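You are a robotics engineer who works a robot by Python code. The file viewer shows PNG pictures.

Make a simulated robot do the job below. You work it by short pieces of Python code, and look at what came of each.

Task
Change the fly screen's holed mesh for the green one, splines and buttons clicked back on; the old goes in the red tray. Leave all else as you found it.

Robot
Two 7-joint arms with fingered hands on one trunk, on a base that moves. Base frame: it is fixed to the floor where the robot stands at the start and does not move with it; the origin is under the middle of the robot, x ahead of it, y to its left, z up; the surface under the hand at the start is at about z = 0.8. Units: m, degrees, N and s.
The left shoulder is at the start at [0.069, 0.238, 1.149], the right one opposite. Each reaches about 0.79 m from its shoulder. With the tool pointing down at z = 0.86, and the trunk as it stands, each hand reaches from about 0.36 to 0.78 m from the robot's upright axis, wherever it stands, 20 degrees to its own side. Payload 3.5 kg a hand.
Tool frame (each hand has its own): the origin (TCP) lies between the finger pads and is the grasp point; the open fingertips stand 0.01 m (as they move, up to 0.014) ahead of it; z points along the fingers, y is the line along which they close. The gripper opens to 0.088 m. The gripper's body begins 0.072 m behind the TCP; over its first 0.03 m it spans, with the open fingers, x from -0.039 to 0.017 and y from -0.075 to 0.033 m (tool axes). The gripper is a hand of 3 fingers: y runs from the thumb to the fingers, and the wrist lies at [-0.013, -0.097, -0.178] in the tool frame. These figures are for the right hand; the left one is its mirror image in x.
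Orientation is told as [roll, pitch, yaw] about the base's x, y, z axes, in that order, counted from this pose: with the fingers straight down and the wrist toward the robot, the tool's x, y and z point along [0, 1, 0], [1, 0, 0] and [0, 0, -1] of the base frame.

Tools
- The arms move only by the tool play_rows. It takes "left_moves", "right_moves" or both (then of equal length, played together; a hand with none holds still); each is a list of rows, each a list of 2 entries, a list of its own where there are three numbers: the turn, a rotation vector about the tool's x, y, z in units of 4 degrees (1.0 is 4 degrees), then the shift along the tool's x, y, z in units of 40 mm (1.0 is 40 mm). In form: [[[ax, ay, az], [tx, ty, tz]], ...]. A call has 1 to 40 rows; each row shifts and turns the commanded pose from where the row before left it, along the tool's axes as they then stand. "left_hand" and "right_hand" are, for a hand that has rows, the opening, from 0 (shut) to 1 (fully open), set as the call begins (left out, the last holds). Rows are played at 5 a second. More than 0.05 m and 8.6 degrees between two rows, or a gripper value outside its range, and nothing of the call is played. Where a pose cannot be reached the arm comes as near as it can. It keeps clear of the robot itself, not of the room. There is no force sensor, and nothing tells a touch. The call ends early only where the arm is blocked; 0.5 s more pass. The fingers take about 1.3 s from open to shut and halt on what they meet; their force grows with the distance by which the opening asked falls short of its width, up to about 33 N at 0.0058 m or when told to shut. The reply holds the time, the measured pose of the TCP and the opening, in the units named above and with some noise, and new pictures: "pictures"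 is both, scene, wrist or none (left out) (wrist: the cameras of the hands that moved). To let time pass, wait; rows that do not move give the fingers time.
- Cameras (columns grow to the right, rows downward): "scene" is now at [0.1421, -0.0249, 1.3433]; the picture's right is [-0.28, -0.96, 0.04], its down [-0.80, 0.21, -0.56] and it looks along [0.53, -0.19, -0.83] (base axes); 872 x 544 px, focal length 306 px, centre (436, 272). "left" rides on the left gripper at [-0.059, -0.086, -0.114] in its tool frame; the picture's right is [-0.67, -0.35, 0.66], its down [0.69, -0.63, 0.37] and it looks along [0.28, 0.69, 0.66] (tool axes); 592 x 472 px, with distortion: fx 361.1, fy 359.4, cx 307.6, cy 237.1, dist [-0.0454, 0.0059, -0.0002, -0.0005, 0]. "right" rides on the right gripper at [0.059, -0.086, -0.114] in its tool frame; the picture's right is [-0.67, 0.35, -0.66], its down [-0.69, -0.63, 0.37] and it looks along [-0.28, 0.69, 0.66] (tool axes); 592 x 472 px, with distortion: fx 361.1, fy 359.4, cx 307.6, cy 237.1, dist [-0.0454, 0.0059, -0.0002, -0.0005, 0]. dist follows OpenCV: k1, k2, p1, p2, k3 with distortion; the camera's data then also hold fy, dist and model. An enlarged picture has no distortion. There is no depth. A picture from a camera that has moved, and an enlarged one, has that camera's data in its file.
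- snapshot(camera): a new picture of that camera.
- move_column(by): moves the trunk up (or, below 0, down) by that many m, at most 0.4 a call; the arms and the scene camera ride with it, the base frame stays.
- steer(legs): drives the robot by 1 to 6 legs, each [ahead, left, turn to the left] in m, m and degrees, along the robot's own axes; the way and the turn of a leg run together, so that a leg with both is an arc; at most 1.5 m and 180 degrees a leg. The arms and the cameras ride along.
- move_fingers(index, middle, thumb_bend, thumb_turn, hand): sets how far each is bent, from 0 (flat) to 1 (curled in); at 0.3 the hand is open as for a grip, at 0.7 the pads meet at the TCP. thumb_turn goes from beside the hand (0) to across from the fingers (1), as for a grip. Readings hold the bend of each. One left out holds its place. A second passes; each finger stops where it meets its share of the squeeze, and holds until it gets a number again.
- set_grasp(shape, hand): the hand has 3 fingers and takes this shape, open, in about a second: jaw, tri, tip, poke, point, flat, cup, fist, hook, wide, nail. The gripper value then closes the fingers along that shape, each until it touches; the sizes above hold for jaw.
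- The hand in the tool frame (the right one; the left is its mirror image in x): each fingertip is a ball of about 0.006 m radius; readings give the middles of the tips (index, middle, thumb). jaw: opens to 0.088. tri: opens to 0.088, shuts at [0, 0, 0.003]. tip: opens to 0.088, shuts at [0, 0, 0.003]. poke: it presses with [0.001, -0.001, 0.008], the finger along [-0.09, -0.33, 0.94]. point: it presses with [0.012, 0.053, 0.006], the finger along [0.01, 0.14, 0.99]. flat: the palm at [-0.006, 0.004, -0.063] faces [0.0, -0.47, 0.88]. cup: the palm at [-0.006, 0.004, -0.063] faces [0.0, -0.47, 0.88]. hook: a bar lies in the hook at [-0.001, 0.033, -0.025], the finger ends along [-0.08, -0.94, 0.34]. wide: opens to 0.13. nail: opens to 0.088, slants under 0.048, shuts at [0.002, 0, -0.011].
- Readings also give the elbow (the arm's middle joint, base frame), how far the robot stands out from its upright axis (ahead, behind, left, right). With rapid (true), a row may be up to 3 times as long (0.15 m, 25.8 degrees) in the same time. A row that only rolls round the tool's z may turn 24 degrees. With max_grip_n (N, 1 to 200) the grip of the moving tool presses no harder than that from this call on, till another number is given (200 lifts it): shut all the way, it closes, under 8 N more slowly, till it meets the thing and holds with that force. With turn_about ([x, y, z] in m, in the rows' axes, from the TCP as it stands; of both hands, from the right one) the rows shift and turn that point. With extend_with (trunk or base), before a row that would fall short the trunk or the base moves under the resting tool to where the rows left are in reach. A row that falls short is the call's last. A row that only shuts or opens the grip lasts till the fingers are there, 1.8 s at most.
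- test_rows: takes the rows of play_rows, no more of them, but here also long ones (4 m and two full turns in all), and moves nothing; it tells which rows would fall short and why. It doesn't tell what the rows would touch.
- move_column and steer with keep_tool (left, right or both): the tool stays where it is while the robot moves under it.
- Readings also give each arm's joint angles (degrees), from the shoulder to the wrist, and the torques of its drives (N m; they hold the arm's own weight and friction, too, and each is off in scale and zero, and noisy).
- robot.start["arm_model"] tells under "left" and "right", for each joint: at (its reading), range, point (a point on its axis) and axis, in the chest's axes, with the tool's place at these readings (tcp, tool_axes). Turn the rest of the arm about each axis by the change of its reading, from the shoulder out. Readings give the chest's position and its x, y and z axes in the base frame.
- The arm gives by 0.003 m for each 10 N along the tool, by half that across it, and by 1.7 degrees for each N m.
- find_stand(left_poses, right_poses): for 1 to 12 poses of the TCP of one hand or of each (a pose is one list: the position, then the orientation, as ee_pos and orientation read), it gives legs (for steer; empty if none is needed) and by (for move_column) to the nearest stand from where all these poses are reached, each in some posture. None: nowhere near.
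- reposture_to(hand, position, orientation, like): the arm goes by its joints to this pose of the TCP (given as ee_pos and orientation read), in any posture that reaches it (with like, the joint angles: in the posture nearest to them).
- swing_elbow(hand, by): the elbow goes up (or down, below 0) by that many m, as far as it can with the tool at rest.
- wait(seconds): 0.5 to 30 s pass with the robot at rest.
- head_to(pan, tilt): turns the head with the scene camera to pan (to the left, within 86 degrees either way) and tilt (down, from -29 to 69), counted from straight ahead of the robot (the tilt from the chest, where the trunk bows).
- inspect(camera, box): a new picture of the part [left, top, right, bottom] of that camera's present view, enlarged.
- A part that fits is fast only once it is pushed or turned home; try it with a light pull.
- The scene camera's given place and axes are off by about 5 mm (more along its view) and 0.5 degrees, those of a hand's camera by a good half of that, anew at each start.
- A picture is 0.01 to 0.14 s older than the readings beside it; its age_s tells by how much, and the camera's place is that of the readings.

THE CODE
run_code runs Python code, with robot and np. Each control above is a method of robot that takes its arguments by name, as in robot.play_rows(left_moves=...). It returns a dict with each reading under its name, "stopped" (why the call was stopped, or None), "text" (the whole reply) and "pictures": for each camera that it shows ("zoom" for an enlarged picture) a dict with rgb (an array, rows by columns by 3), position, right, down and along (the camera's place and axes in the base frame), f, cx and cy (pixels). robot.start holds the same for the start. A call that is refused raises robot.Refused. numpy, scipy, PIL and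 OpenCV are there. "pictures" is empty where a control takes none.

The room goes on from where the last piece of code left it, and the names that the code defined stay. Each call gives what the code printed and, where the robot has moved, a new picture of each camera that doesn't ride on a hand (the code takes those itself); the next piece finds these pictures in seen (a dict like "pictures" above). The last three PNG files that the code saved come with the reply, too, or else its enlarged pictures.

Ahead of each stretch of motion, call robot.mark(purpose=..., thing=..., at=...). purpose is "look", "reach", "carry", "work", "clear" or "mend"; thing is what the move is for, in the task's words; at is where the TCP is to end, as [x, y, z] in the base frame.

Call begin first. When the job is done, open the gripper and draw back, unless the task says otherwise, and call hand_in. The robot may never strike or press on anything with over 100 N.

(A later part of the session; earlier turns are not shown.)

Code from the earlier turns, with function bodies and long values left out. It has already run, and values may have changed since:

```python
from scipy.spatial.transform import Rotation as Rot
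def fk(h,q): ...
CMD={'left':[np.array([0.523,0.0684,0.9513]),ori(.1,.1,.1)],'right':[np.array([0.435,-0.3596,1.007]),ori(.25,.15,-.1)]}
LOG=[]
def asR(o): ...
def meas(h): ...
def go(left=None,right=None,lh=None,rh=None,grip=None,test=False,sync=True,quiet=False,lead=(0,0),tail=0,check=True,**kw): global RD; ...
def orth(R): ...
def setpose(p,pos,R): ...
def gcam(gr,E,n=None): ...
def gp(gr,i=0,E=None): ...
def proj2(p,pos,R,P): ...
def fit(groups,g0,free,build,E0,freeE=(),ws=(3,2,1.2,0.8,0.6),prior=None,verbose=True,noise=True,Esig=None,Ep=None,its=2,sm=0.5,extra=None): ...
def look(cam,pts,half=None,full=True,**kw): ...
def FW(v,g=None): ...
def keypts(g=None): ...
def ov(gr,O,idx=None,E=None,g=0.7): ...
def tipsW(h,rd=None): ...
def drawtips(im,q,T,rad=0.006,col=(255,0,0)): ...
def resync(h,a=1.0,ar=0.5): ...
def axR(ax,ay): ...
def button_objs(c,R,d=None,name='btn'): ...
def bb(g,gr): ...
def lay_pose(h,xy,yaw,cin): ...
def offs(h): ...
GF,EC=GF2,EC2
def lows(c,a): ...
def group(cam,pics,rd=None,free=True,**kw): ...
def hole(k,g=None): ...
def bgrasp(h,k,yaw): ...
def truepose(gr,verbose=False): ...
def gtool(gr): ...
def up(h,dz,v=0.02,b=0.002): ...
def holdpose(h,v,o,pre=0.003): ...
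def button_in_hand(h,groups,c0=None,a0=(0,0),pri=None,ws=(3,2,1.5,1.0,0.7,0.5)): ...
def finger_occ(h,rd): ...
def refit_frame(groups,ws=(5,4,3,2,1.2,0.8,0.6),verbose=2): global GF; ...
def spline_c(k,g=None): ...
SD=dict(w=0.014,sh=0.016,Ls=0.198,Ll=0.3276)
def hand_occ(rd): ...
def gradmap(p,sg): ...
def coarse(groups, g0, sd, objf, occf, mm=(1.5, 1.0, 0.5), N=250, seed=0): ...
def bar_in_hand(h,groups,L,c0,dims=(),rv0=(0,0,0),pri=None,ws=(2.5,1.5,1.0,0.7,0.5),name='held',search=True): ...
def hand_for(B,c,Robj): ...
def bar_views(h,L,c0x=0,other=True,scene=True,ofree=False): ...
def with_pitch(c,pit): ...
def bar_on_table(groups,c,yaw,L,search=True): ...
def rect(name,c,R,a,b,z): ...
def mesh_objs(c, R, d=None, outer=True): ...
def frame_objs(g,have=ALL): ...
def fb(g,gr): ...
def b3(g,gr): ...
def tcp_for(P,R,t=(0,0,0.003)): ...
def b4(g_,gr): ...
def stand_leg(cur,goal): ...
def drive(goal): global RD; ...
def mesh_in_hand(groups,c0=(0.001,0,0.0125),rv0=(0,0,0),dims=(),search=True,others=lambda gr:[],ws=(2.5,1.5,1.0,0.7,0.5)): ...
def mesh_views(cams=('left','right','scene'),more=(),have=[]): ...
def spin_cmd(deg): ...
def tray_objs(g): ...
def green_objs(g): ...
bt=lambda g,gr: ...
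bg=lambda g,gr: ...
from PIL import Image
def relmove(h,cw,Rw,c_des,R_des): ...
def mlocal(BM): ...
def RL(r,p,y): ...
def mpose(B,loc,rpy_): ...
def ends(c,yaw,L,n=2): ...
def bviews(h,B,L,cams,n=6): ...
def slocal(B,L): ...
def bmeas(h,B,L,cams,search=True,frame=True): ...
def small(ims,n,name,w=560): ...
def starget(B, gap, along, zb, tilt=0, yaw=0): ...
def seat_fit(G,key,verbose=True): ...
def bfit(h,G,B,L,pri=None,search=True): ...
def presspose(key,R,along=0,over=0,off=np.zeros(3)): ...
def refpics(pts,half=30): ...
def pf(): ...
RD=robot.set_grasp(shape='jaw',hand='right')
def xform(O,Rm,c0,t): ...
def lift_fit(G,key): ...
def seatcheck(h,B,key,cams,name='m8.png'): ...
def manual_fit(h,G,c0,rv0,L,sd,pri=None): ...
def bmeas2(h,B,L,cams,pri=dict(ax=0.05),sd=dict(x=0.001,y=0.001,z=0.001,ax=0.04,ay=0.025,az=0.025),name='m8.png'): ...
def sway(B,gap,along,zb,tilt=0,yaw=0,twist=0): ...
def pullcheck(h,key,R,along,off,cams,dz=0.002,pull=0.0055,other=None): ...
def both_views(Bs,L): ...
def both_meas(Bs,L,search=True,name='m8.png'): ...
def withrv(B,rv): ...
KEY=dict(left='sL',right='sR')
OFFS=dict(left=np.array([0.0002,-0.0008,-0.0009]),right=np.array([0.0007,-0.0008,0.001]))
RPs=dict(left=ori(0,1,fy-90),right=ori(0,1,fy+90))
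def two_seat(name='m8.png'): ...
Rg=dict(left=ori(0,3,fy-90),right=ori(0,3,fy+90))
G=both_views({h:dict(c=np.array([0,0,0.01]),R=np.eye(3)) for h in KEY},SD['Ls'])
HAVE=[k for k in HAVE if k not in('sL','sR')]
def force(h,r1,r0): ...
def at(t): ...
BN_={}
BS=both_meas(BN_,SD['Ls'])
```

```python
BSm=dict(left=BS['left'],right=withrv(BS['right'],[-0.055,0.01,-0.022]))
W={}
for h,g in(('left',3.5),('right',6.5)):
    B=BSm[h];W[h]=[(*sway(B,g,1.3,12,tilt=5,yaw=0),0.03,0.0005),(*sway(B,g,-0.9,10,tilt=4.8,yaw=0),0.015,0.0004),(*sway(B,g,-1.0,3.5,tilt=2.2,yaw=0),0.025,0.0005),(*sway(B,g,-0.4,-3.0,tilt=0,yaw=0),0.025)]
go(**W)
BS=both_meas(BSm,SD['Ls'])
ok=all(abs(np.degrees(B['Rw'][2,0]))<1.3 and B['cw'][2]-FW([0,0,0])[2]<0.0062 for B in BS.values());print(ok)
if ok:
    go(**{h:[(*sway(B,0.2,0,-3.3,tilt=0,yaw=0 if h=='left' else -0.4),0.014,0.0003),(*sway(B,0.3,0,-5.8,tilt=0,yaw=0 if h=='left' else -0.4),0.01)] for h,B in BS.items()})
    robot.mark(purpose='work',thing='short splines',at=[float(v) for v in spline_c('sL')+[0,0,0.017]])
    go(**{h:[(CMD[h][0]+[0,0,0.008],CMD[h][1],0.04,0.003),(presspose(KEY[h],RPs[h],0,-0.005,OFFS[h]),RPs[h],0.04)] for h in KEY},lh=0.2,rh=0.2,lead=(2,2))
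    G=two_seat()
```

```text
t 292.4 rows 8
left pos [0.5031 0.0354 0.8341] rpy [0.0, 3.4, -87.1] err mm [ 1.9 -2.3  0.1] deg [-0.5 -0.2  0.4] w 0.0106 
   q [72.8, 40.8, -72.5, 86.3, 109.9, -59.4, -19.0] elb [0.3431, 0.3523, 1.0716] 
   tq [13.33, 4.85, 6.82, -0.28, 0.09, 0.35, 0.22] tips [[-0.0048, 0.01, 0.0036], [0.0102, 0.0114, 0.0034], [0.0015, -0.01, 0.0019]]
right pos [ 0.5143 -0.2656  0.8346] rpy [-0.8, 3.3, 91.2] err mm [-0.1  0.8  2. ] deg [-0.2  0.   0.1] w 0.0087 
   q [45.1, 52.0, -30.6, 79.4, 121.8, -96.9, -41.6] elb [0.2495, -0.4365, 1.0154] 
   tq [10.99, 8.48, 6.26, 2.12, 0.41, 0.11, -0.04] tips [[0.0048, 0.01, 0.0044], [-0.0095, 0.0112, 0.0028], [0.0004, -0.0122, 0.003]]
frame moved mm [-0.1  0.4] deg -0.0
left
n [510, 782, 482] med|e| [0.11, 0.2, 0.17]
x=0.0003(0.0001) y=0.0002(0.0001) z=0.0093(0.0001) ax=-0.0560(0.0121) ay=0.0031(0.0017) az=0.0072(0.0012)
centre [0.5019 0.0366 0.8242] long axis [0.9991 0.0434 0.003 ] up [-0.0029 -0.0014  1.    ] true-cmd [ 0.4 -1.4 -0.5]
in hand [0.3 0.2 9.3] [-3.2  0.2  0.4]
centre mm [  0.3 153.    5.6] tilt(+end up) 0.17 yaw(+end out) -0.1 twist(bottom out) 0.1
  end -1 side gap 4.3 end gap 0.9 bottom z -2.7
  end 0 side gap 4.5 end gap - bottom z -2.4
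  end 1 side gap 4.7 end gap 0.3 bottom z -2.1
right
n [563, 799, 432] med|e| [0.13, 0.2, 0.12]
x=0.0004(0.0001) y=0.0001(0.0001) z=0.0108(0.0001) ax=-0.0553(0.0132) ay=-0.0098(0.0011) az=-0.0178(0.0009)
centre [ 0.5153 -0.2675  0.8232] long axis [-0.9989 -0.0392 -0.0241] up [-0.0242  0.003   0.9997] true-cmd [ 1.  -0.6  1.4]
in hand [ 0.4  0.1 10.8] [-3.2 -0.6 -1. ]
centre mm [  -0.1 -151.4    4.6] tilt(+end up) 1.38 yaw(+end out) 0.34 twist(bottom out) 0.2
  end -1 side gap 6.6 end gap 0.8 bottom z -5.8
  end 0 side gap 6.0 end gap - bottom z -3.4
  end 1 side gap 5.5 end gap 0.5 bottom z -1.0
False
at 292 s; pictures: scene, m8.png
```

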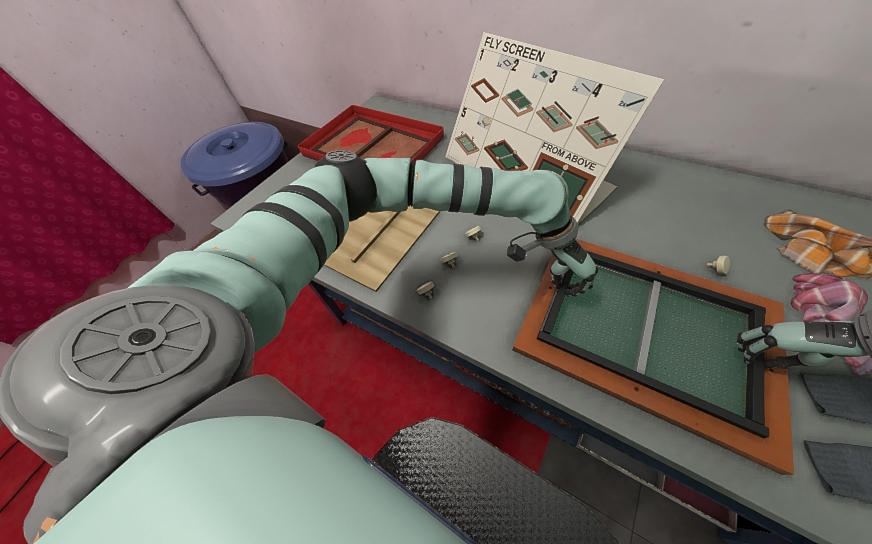

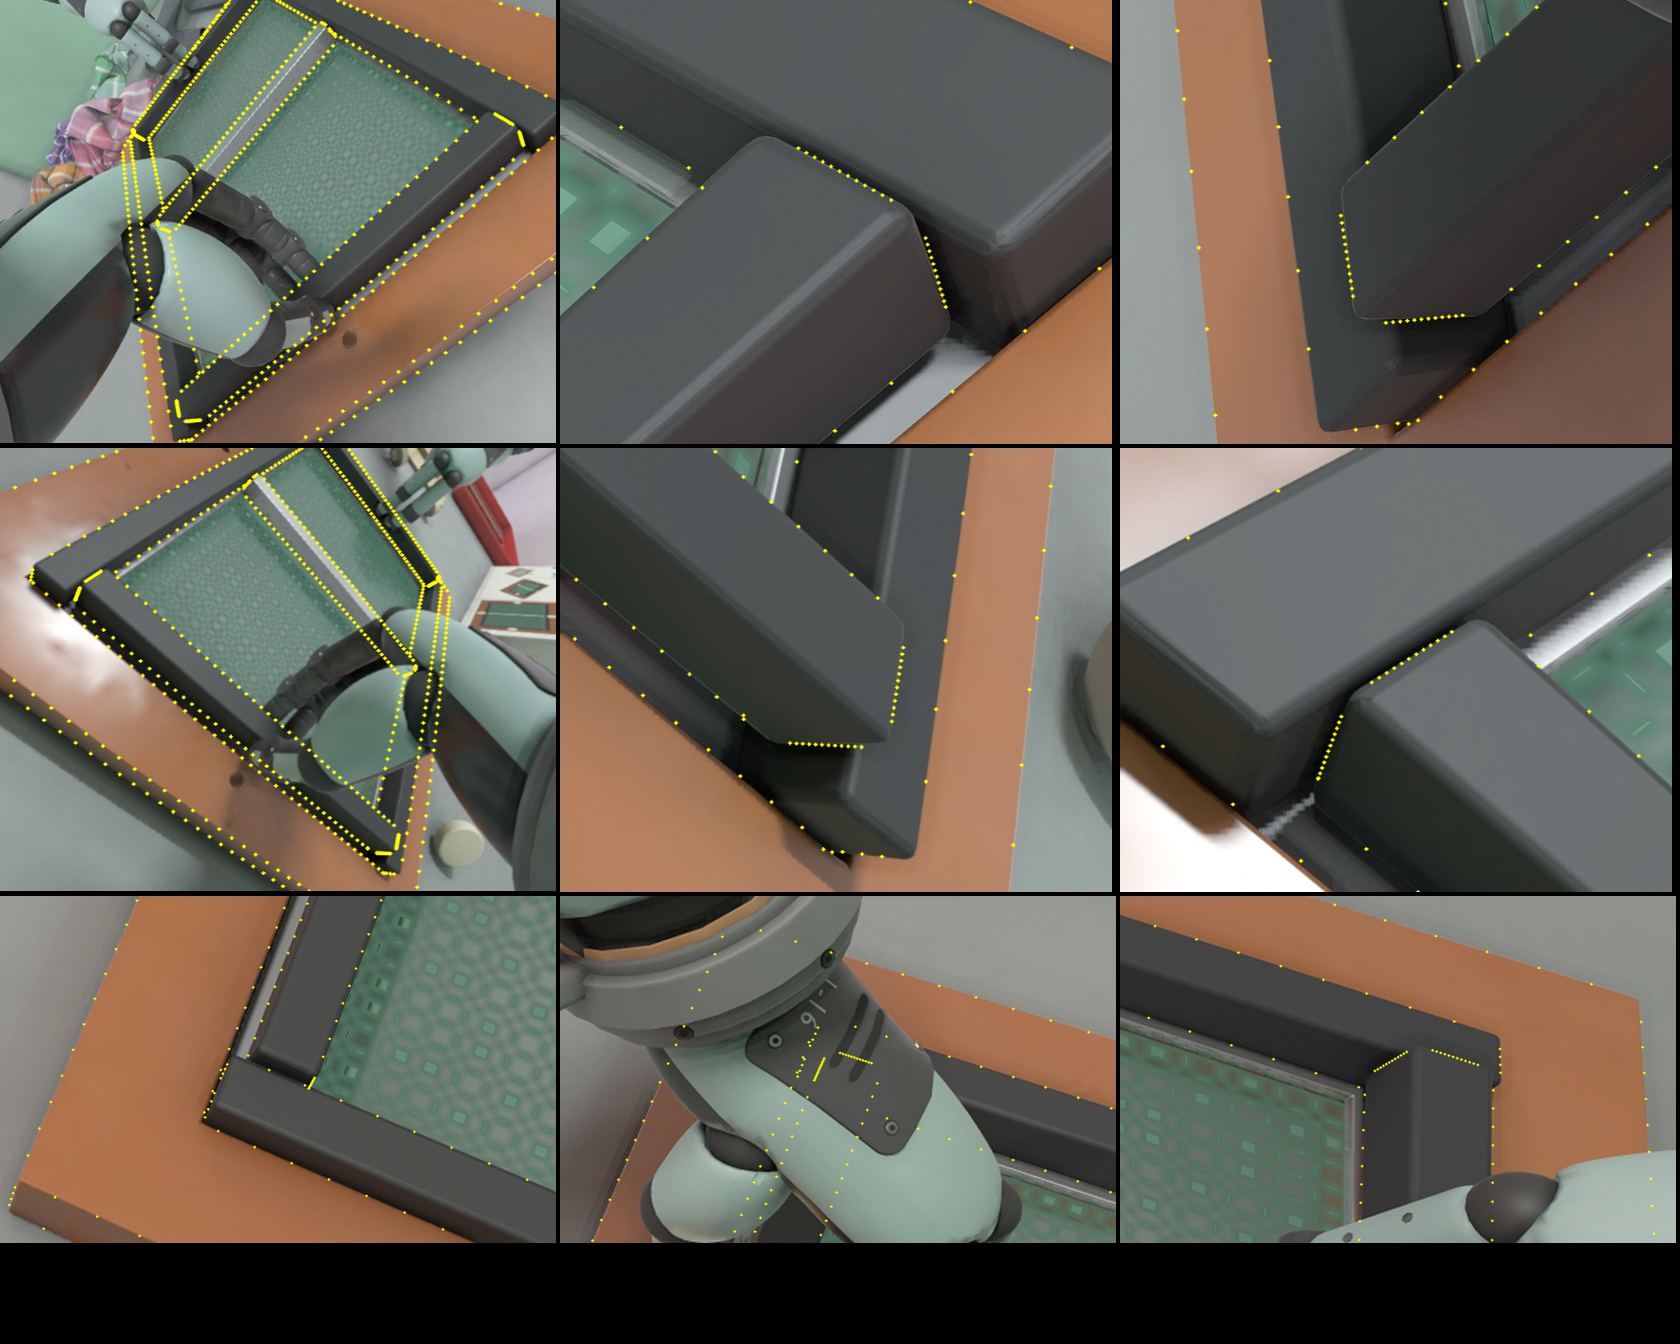

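```python
go(**{h:[(*sway(B,0.2,0,-3.3,tilt=0,yaw=0),0.014,0.0003),(*sway(B,0.3,0,-5.8,tilt=0,yaw=0),0.01)] for h,B in BS.items()})
robot.mark(purpose='work',thing='short splines',at=[float(v) for v in spline_c('sL')+[0,0,0.017]])
OFFS=dict(left=np.array([0.0004,-0.0013,-0.0007]),right=np.array([0.001,-0.0006,0.0012]))
go(**{h:[(CMD[h][0]+[0,0,0.007],CMD[h][1],0.04,0.003),(presspose(KEY[h],RPs[h],0,-0.004,OFFS[h]),RPs[h],0.04)] for h in KEY},lh=0.2,rh=0.2,lead=(2,2),quiet=True);r_free=RD
G=two_seat('d.png')
go(**{h:[(presspose(KEY[h],RPs[h],0,0.0,OFFS[h]),RPs[h],0.015,0.001),(presspose(KEY[h],RPs[h],0,0.0145,OFFS[h]),RPs[h],0.018)] for h in KEY},lh=0.03,rh=0.03,lead=(2,2),tail=1)
for h in KEY: print(h,force(h,RD,[r_free]))
G=two_seat('d2.png')
go(**{h:[(presspose(KEY[h],RPs[h],0,-0.003,OFFS[h]),RPs[h],0.05)] for h in KEY})
G=two_seat()
```

```text
t 293.9 rows 5
left pos [0.501  0.041  0.8324] rpy [0.1, 3.4, -87.1] err mm [ 0.3 -0.9  1.8] deg [-0.4 -0.4  0.2] w 0.0111 
   q [72.1, 41.3, -72.4, 86.6, 109.7, -59.2, -19.6] elb [0.3426, 0.356, 1.0699] 
   tq [11.82, 5.33, 5.56, -0.68, -0.1, -0.23, 0.14] tips [[-0.0038, 0.0102, 0.0034], [0.0102, 0.0114, 0.0034], [0.0015, -0.01, 0.0019]]
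right pos [ 0.5157 -0.2726  0.8328] rpy [0.2, 3.1, 91.7] err mm [ 0.7 -0.4  2.6] deg [-0.2 -0.3  0.2] w 0.009 
   q [45.8, 51.7, -31.0, 76.9, 123.5, -98.6, -42.6] elb [0.2513, -0.4334, 1.016] 
   tq [10.95, 7.96, 5.6, 0.8, 0.13, -0.1, -0.05] tips [[0.0048, 0.01, 0.0044], [-0.0095, 0.0112, 0.0028], [-0.0005, -0.0126, 0.0031]]
frame moved mm [-0.2 -0.1] deg -0.0
sL off seat mm: along -0.1 side 0.1 up -0.4; ends up -0.7 -0.2
left true-cmd [ 0.4 -0.6 -0.7] tcp over rim 22.5
sR off seat mm: along -0.2 side -0.3 up 0.8; ends up 0.5 1.0
right true-cmd [ 1.2 -0.7  1.2] tcp over rim 22.5
t 299.2 rows 9
left pos [0.5021 0.038  0.8374] rpy [0.6, 0.0, -87.0] err mm [ 1.2 -3.6 14.1] deg [-1.  -0.6  0.3] w 0.0024 
   q [70.4, 41.4, -70.1, 85.9, 111.0, -57.8, -23.1] elb [0.336, 0.3586, 1.0642] 
   tq [0.53, 3.76, -5.53, -2.16, -0.86, -2.63, 0.1] tips [[-0.0053, 0.0053, 0.0026], [0.0092, 0.0045, 0.0021], [-0.0003, -0.008, 0.002]]
right pos [ 0.5147 -0.2693  0.8368] rpy [-0.7, 1.1, 92.6] err mm [ 0.3  3.  15.4] deg [-0.1 -0.7 -0.1] w 0.0023 
   q [45.8, 51.2, -30.0, 75.4, 125.1, -98.8, -45.1] elb [0.2549, -0.4326, 1.0109] 
   tq [-0.82, 4.36, -1.91, -1.96, -1.92, -1.42, -0.16] tips [[0.005, 0.0082, 0.0046], [-0.0097, 0.0052, 0.0024], [-0.0006, -0.0076, 0.0027]]
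left (array([ -5.5,   3.1, -26.3]), np.float64(-29.9))
right (array([ -0.7,   0.7, -26.6]), np.float64(-26.1))
frame moved mm [ 0.1 -0.3] deg -0.03
sL off seat mm: along -0.0 side 0.1 up 0.0; ends up -0.2 0.3
left true-cmd [ 0.5 -3.  13.3] tcp over rim 18.0
sR off seat mm: along -0.0 side 0.1 up -0.1; ends up -0.1 -0.0
right true-cmd [ 0.7  1.6 15.6] tcp over rim 18.4
t 300.3 rows 3
left pos [0.5022 0.0389 0.84  ] rpy [0.1, 0.6, -87.1] err mm [ 1.1 -2.4 -0.8] deg [-0.4 -0.1  0.2] w 0.0011 
   q [71.1, 42.5, -70.3, 87.9, 110.9, -58.5, -21.2] elb [0.3374, 0.3651, 1.0675] 
   tq [13.59, 4.85, 6.72, 0.06, 0.11, 0.21, 0.23] tips [[-0.006, 0.0079, 0.0039], [0.0101, 0.0126, 0.0071], [-0.0013, -0.008, 0.003]]
right pos [ 0.5164 -0.2723  0.841 ] rpy [-0.1, 1.3, 92.7] err mm [1.9 0.3 2.1] deg [-0.3 -0.1 -0. ] w 0.0017 
   q [45.9, 52.4, -30.0, 76.9, 126.1, -99.4, -43.7] elb [0.2518, -0.4355, 1.0158] 
   tq [10.77, 8.91, 6.23, 1.69, 0.4, 0.17, 0.03] tips [[0.0049, 0.007, 0.0034], [-0.0099, 0.0153, 0.0073], [-0.0001, -0.0066, 0.0023]]
frame moved mm [-0.2  0.5] deg 0.01
sL off seat mm: along -0.1 side -0.2 up -0.2; ends up -0.6 0.1
left true-cmd [ 0.3 -1.1 -1. ] tcp over rim 21.2
sR off seat mm: along -0.0 side -0.1 up 0.0; ends up -0.2 0.2
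right true-cmd [ 2.1 -0.4  1.4] tcp over rim 21.7
at 300 s; pictures: scene, d.png, d2.png, m8.png
```

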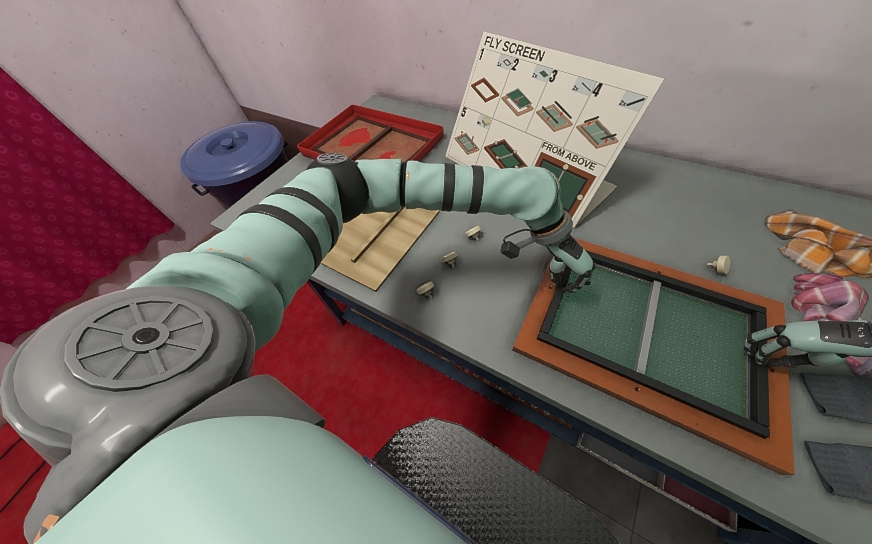

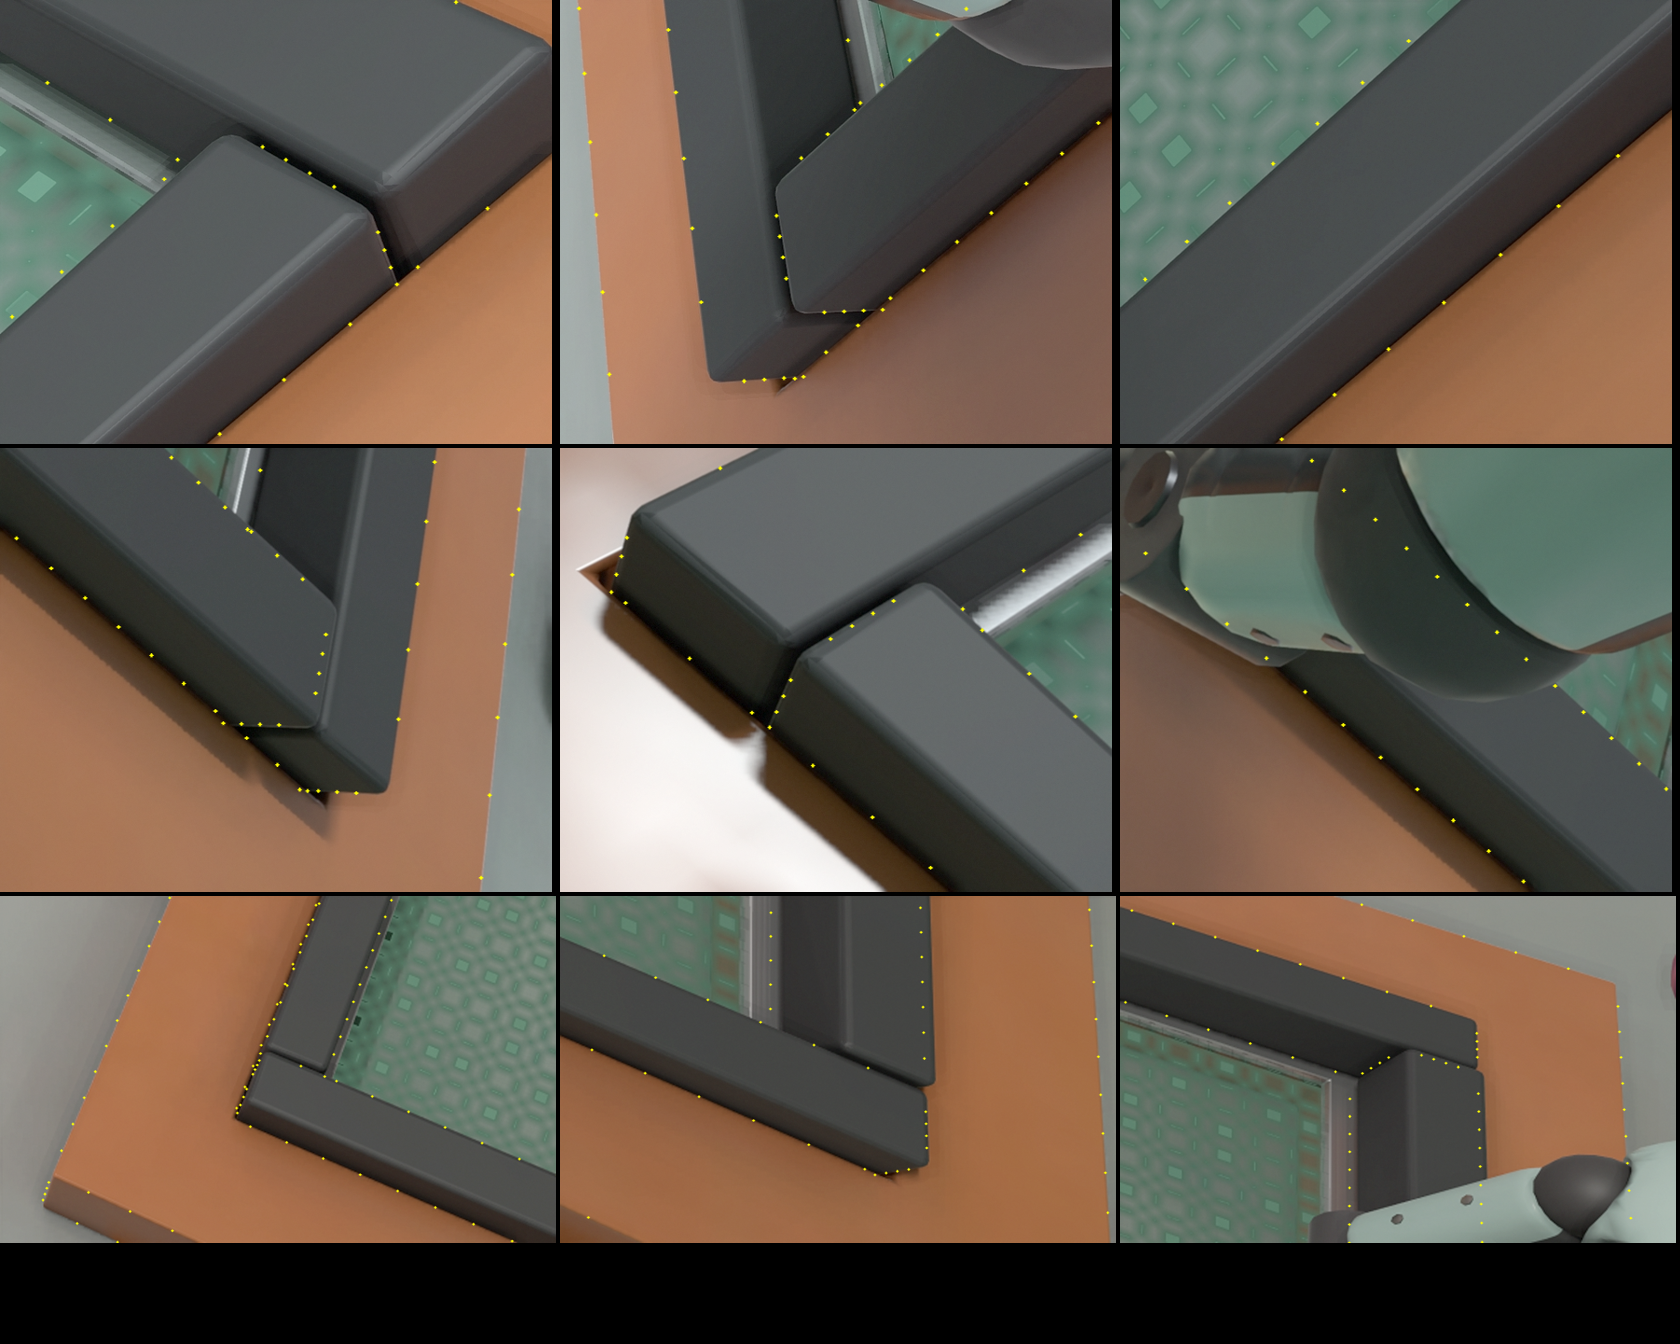

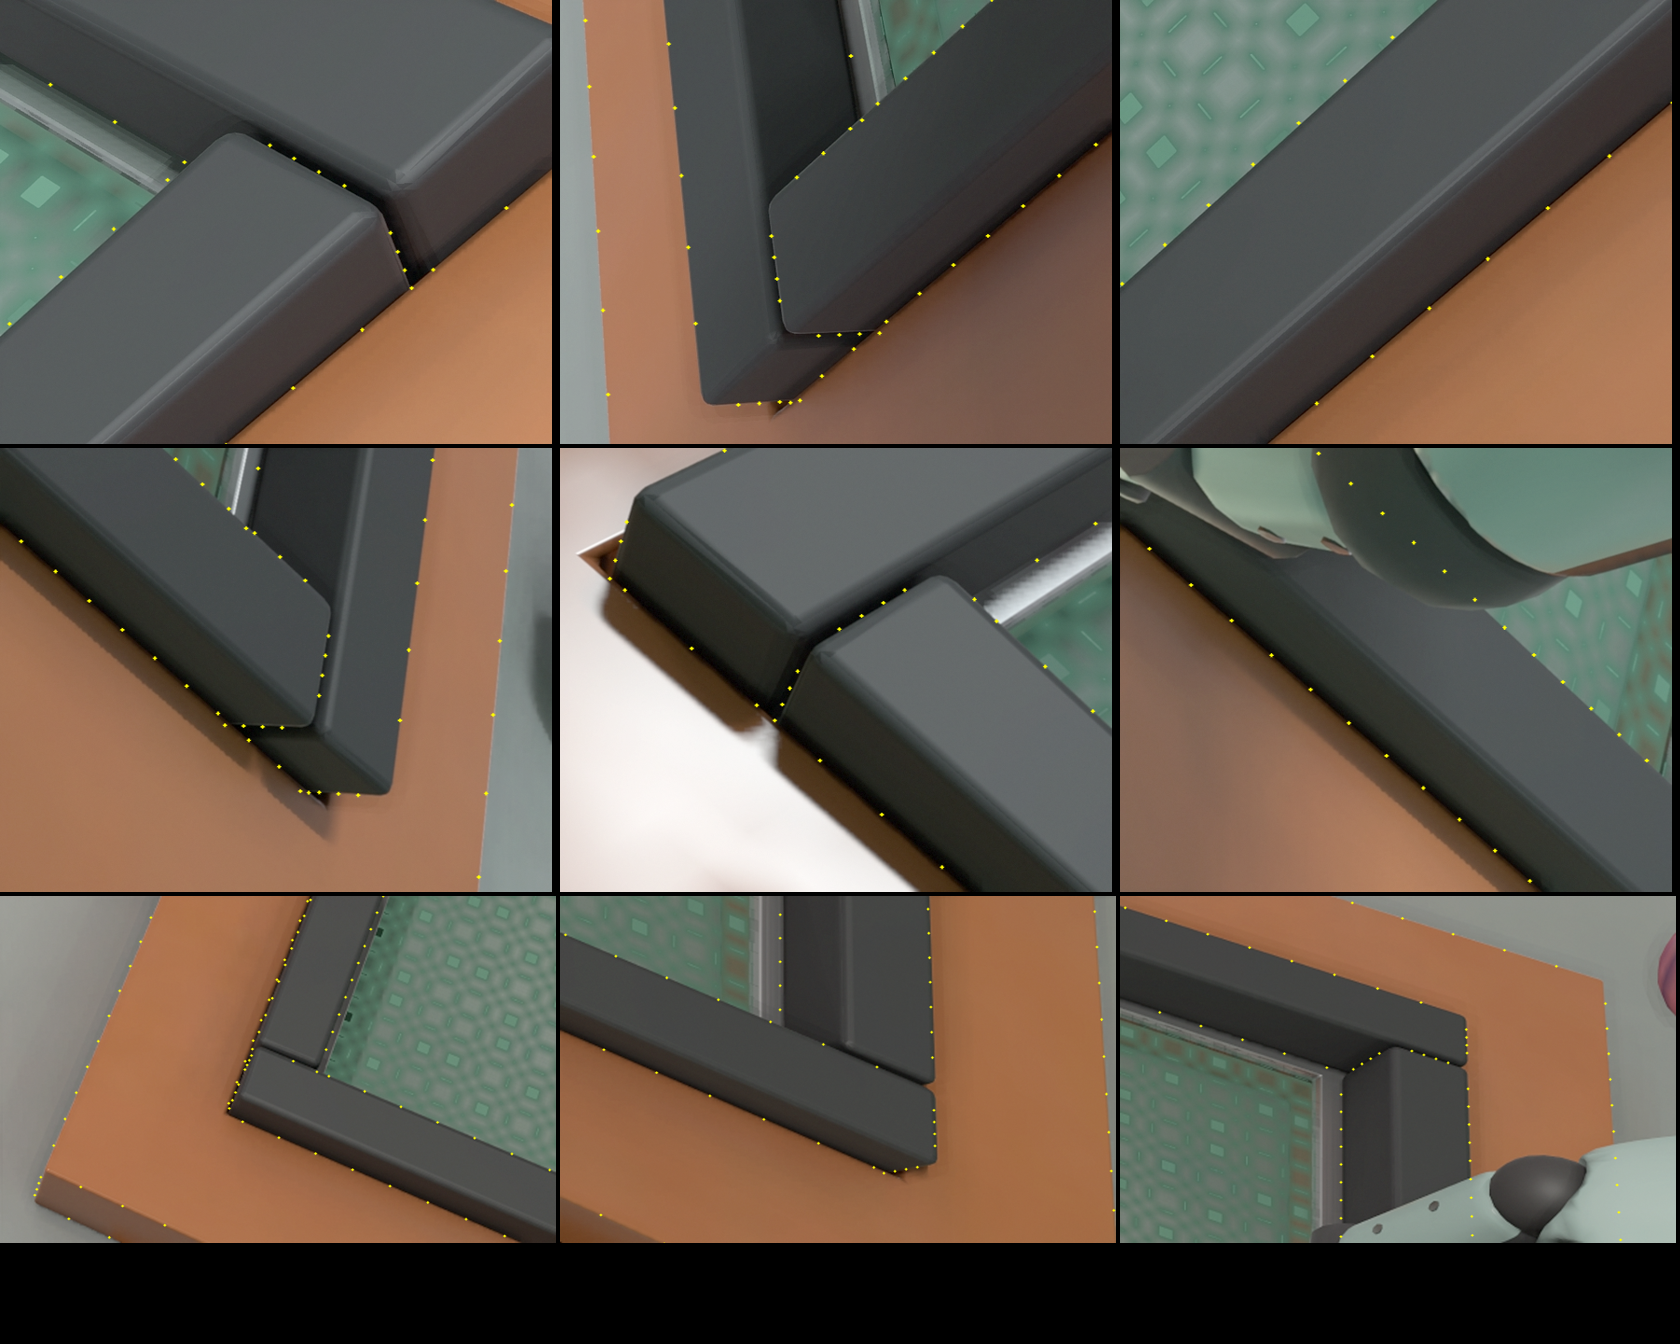

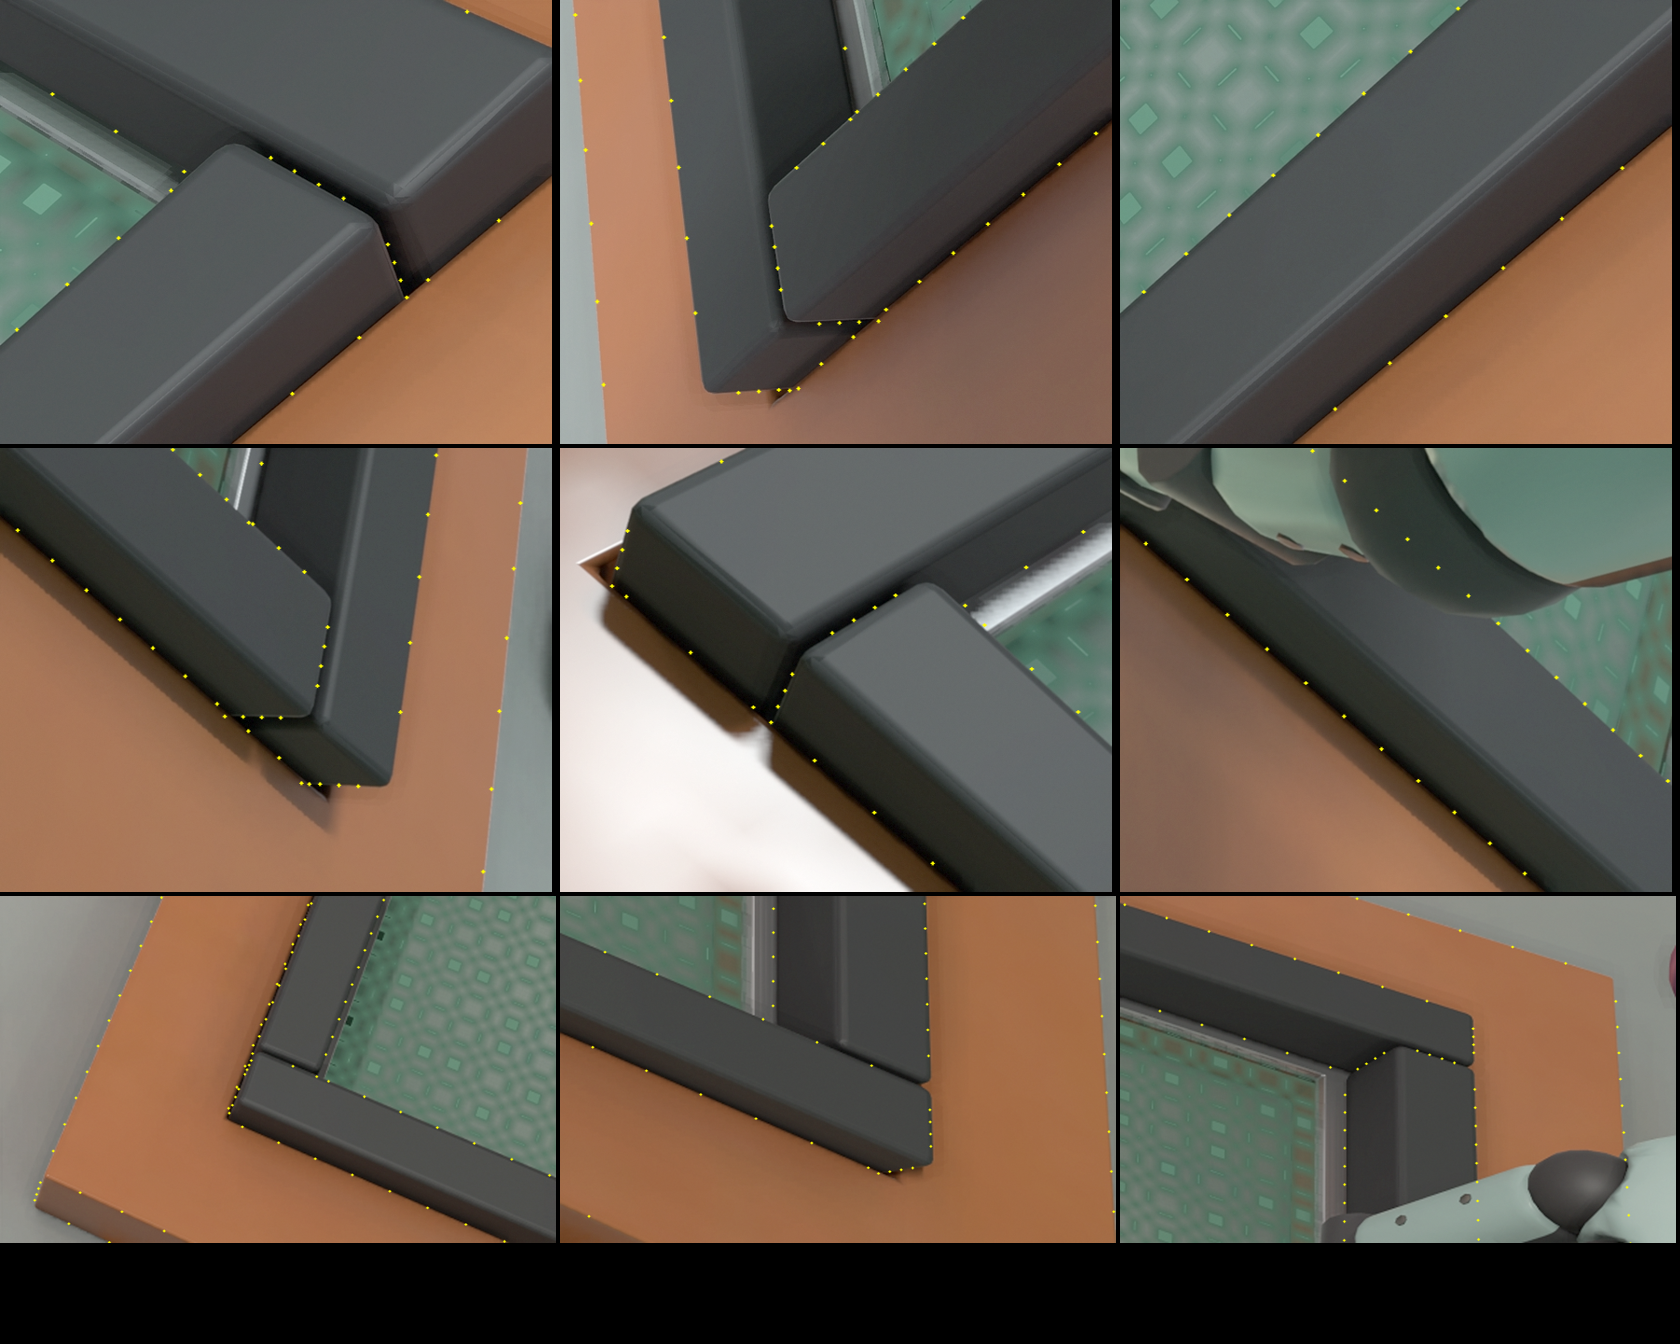

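```python
Pg2={h:spline_c(KEY[h])+[0,0,0.008+0.002]-OFFS[h] for h in KEY}
go(**{h:[(Pg2[h]+[0,0,0.0095],Rg[h],0.04,0.002),(Pg2[h],Rg[h],0.03)] for h in KEY},lh=0.24,rh=0.24,lead=(1,1),quiet=True);r_free=RD
for h in KEY: t=RD[h+'_fingertips'];assert t[0][1]>0.012 and t[2][1]<-0.012,t
def pl(h,dz,close=False):
    go(**{h:[(Pg2[h]+[0,0,dz],Rg[h],0.006)]},**({h[0]+'h':0.1} if close else {}),lead=(4,4) if close else (0,0),quiet=True)
    G=both_views({k:dict(c=np.array([0,0,0.01]),R=np.eye(3)) for k in KEY},SD['Ls']);GG=list(G.values())
    g_,O_=lift_fit(GG,KEY[h]);print('force',force(h,RD,[r_free]),'err',np.round((meas(h)[0]-CMD[h][0])*1000,1),RD[h+'_fingertips'])
    small(ov(G[h],O_)[1:4]+ov(G['scene'],O_)[1:5:3]+ov(G['scene'],O_)[3:4],3,'m8.png');return g_
HAVE+=['sL','sR']
g_=pl('left',0.0018,True)
if g_['pz']<0.0005: g_=pl('left',0.0045)
```

```text
sL frame up at the part 0.3 mm, at the opposite side -0.3; part over its seat -0.6 mm shift [ 0.1 -0.1]
force (array([-0.1,  0.6,  0.4]), np.float64(-0.1)) err [ 1.2 -2.8 -1.1] [[-0.0052, 0.0104, 0.0036], [0.0085, 0.0117, 0.0035], [0.0001, -0.0101, 0.0017]]
sL frame up at the part 0.4 mm, at the opposite side -0.1; part over its seat -0.8 mm shift [ 0. -0.]
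force (array([0.1, 0.5, 1.1]), np.float64(0.6)) err [ 1.3 -1.7 -0.4] [[-0.0052, 0.0104, 0.0036], [0.0097, 0.0112, 0.0027], [0.0001, -0.0101, 0.0017]]
at 305 s; pictures: scene, m8.png
```

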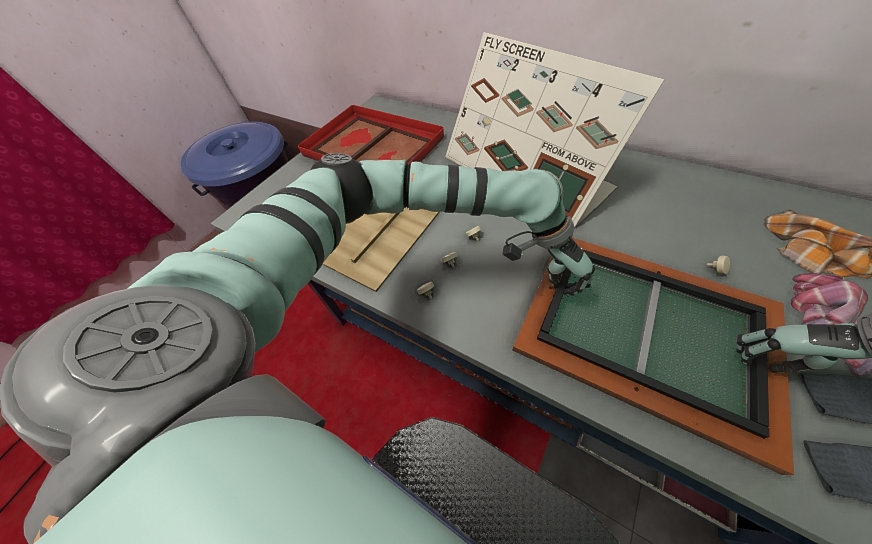

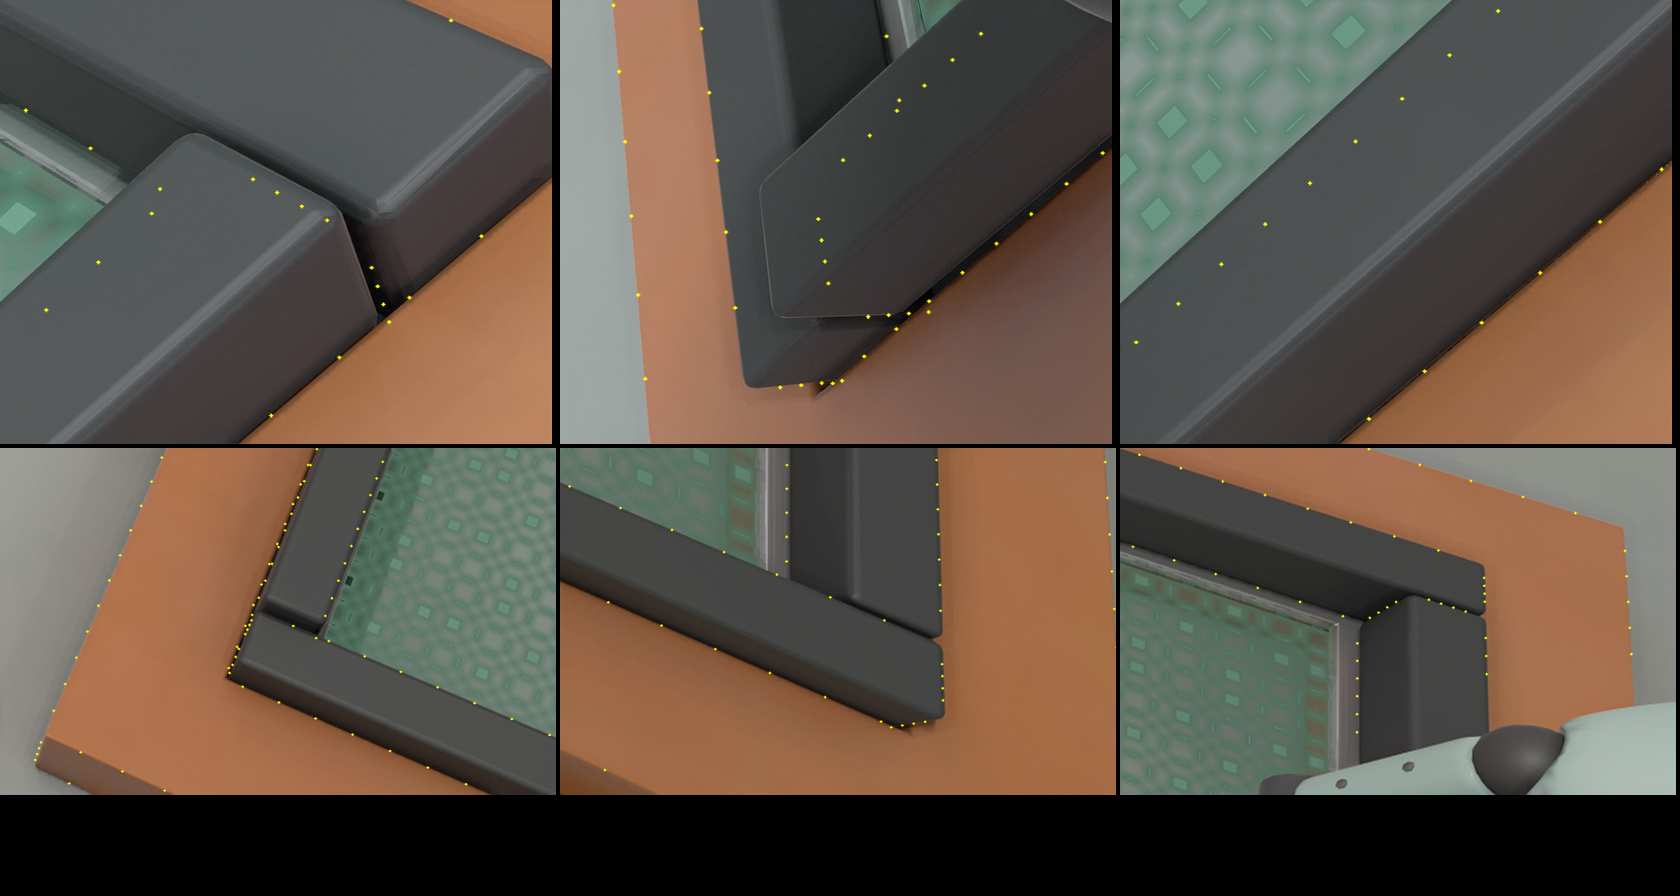

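```python
HAVE=[k for k in HAVE if k not in('sL','sR')]
ims=[]
for dz,cl in((0.0,True),(0.0012,False),(0.0024,False),(0.0045,False)):
    go(right=[(Pg2['right']+[0,0,dz],Rg['right'],0.006)] if dz else [],**({'rh':0.09} if cl else {}),tail=3 if cl else 0,quiet=True)
    G=both_views({'right':dict(c=np.array([0,0,0.01]),R=np.eye(3))},SD['Ls']);GG=[G['right'],G['scene']]
    refit_frame(GG,ws=(2,1.2,0.8,0.6),verbose=False);g_,O_=seat_fit(GG,'sR');p,R=gtool(G['right'])
    print(dz,'force',force('right',RD,[r_free]),'true-cmd',np.round((p-CMD['right'][0])*1000,1),RD['right_fingertips'])
    O_=frame_objs(GF,HAVE+['sR']);ims+=ov(G['right'],O_)[1:3]
    if g_['dz']>0.0007: break
small(ims,4,'m8.png',w=440)
z=robot.inspect(camera='scene',box=[440,25,670,225])['pictures']['zoom'];Image.fromarray(z['rgb']).save('card.png')
```

```text
frame moved mm [-0.2 -0.4] deg -0.06
sR off seat mm: along -0.2 side 0.6 up 1.0; ends up 0.5 1.6
0.0 force (array([-0.1, -0.1, -0.2]), np.float64(-0.3)) true-cmd [ 0.4 -0.8  1.6] [[0.0048, 0.0105, 0.0037], [-0.0091, 0.0108, 0.003], [0.0005, -0.0103, 0.0018]]
at 307 s; pictures: scene, m8.png, card.png
```

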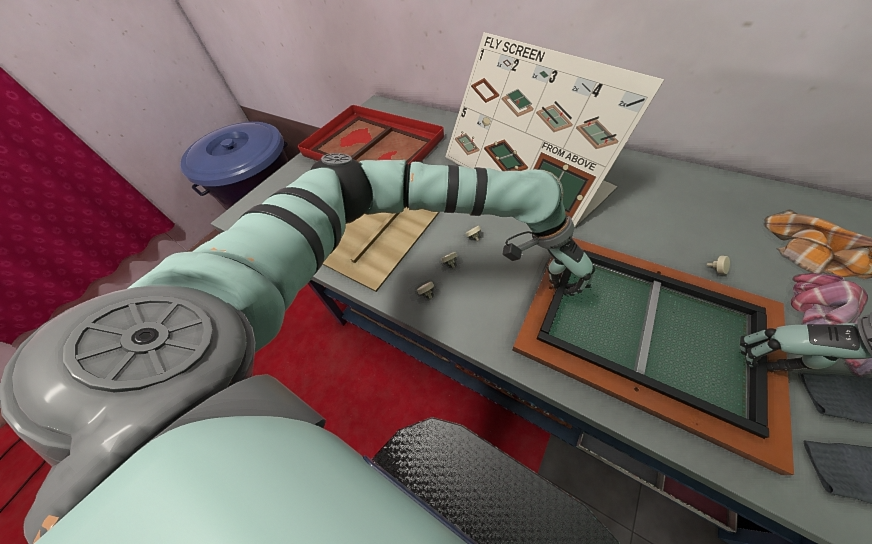

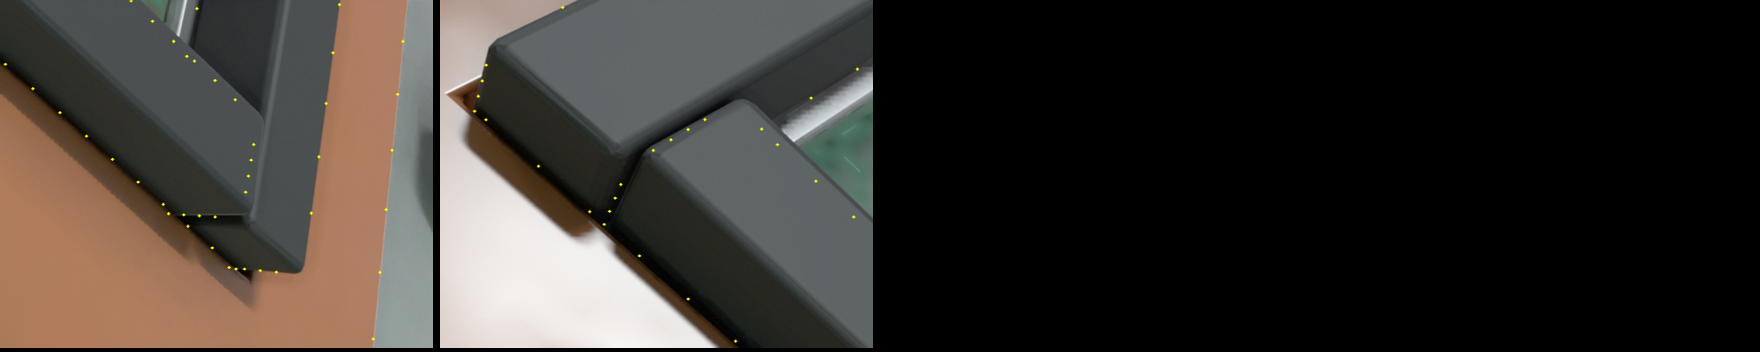

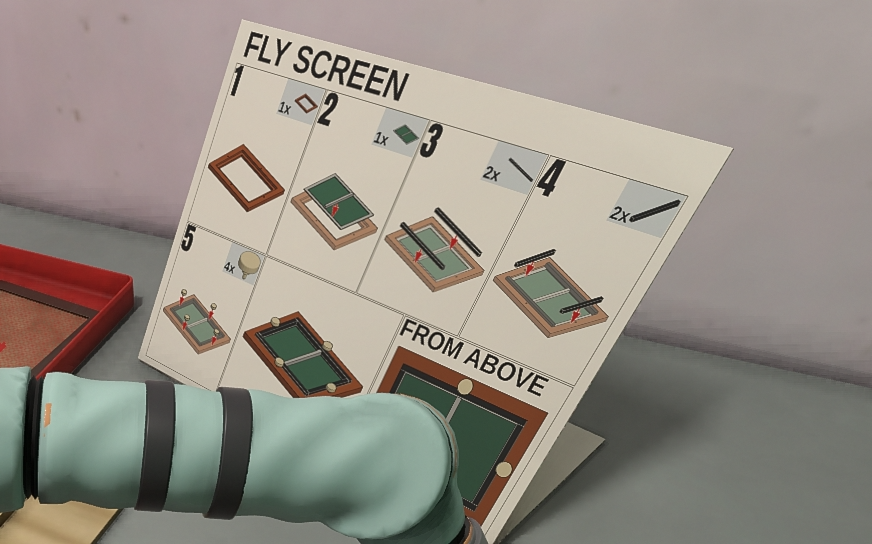

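```python
robot.mark(purpose='mend',thing='short splines',at=[float(v) for v in spline_c('sL')+[0,0,0.01]])
G=both_views({k:dict(c=np.array([0,0,0.01]),R=np.eye(3)) for k in KEY},SD['Ls']);refit_frame(list(G.values()),ws=(2,1.2,0.8,0.6),verbose=False)
BN_={}
for h in KEY:
    p,R=gtool(G[h]);c=np.array([0,0.0004,0.0095]);rv=[-0.05,0,0];Rb=Rot.from_rotvec(rv).as_matrix()
    c[0]=(R.T@(spline_c(KEY[h])-p))[0]
    BN_[h]=dict(c=c,rv=rv,R=Rb,cw=p+R@c,Rw=R@Rb,tool=(p,R),cmd=[CMD[h][0].copy(),CMD[h][1].copy()])
go(**{h:[(*sway(B,2,0,9,tilt=1,yaw=0),0.035,0.002),(*sway(B,2,1.0,46,tilt=3,yaw=0),0.07)] for h,B in BN_.items()})
BS=both_meas(BN_,SD['Ls'])
```

```text
frame moved mm [0.1 0.4] deg 0.04
t 308.7 rows 6
left pos [0.5019 0.0385 0.8832] rpy [3.1, 3.4, -87.4] err mm [ 0.9 -2.2  0. ] deg [-0.3 -0.2  0.1] w 0.0102 
   q [76.4, 45.0, -70.8, 93.1, 109.3, -61.6, -13.7] elb [0.3439, 0.3652, 1.099] 
   tq [13.24, 4.62, 6.9, -0.8, 0.19, 0.18, 0.12] tips [[-0.005, 0.0111, 0.0032], [0.0097, 0.0117, 0.0028], [-0.0008, -0.0105, 0.0027]]
right pos [ 0.5155 -0.2708  0.8829] rpy [-2.7, 2.9, 92.4] err mm [1.1 0.3 2.5] deg [-0.2  0.2 -0.1] w 0.0111 
   q [47.4, 56.4, -29.5, 83.7, 127.1, -99.5, -38.8] elb [0.2485, -0.4497, 1.0381] 
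   tq [10.94, 8.64, 6.21, 0.91, 0.42, 0.1, -0.05] tips [[0.0035, 0.0111, 0.0028], [-0.0091, 0.0108, 0.003], [0.0002, -0.0102, 0.0015]]
frame moved mm [ 0.  -0.2] deg -0.05
left
n [545, 787, 590] med|e| [0.13, 0.23, 0.18]
x=0.0003(0.0001) y=0.0002(0.0001) z=0.0091(0.0001) ax=-0.0654(0.0115) ay=0.0122(0.0011) az=0.0192(0.0010)
centre [0.5021 0.0396 0.8732] long axis [0.9975 0.0234 0.066 ] up [-0.0661  0.0052  0.9978] true-cmd [ 0.4 -1.4 -0.8]
in hand [0.3 0.2 9.1] [-3.7  0.7  1.1]
centre mm [  0.7 156.   54.6] tilt(+end up) 3.78 yaw(+end out) -1.15 twist(bottom out) -0.5
  end -1 side gap -0.4 end gap 2.1 bottom z 40.1
  end 0 side gap 1.5 end gap - bottom z 46.6
  end 1 side gap 3.5 end gap -0.3 bottom z 53.2
right
n [639, 841, 517] med|e| [0.16, 0.22, 0.15]
x=-0.0010(0.0001) y=0.0009(0.0001) z=0.0095(0.0001) ax=-0.0277(0.0138) ay=-0.0176(0.0013) az=0.0632(0.0010)
centre [ 0.5171 -0.2711  0.8732] long axis [-0.9977  0.018  -0.0659] up [-0.0655  0.0176  0.9977] true-cmd [ 1.3 -0.5  2.3]
in hand [-1.   0.9  9.5] [-1.6 -1.   3.6]
centre mm [   2.1 -155.1   54.6] tilt(+end up) 3.77 yaw(+end out) 3.52 twist(bottom out) 1.2
  end -1 side gap 8.3 end gap 3.6 bottom z 40.1
  end 0 side gap 2.2 end gap - bottom z 46.6
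  end 1 side gap -3.8 end gap -1.6 bottom z 53.1
at 309 s; pictures: scene, m8.png
```

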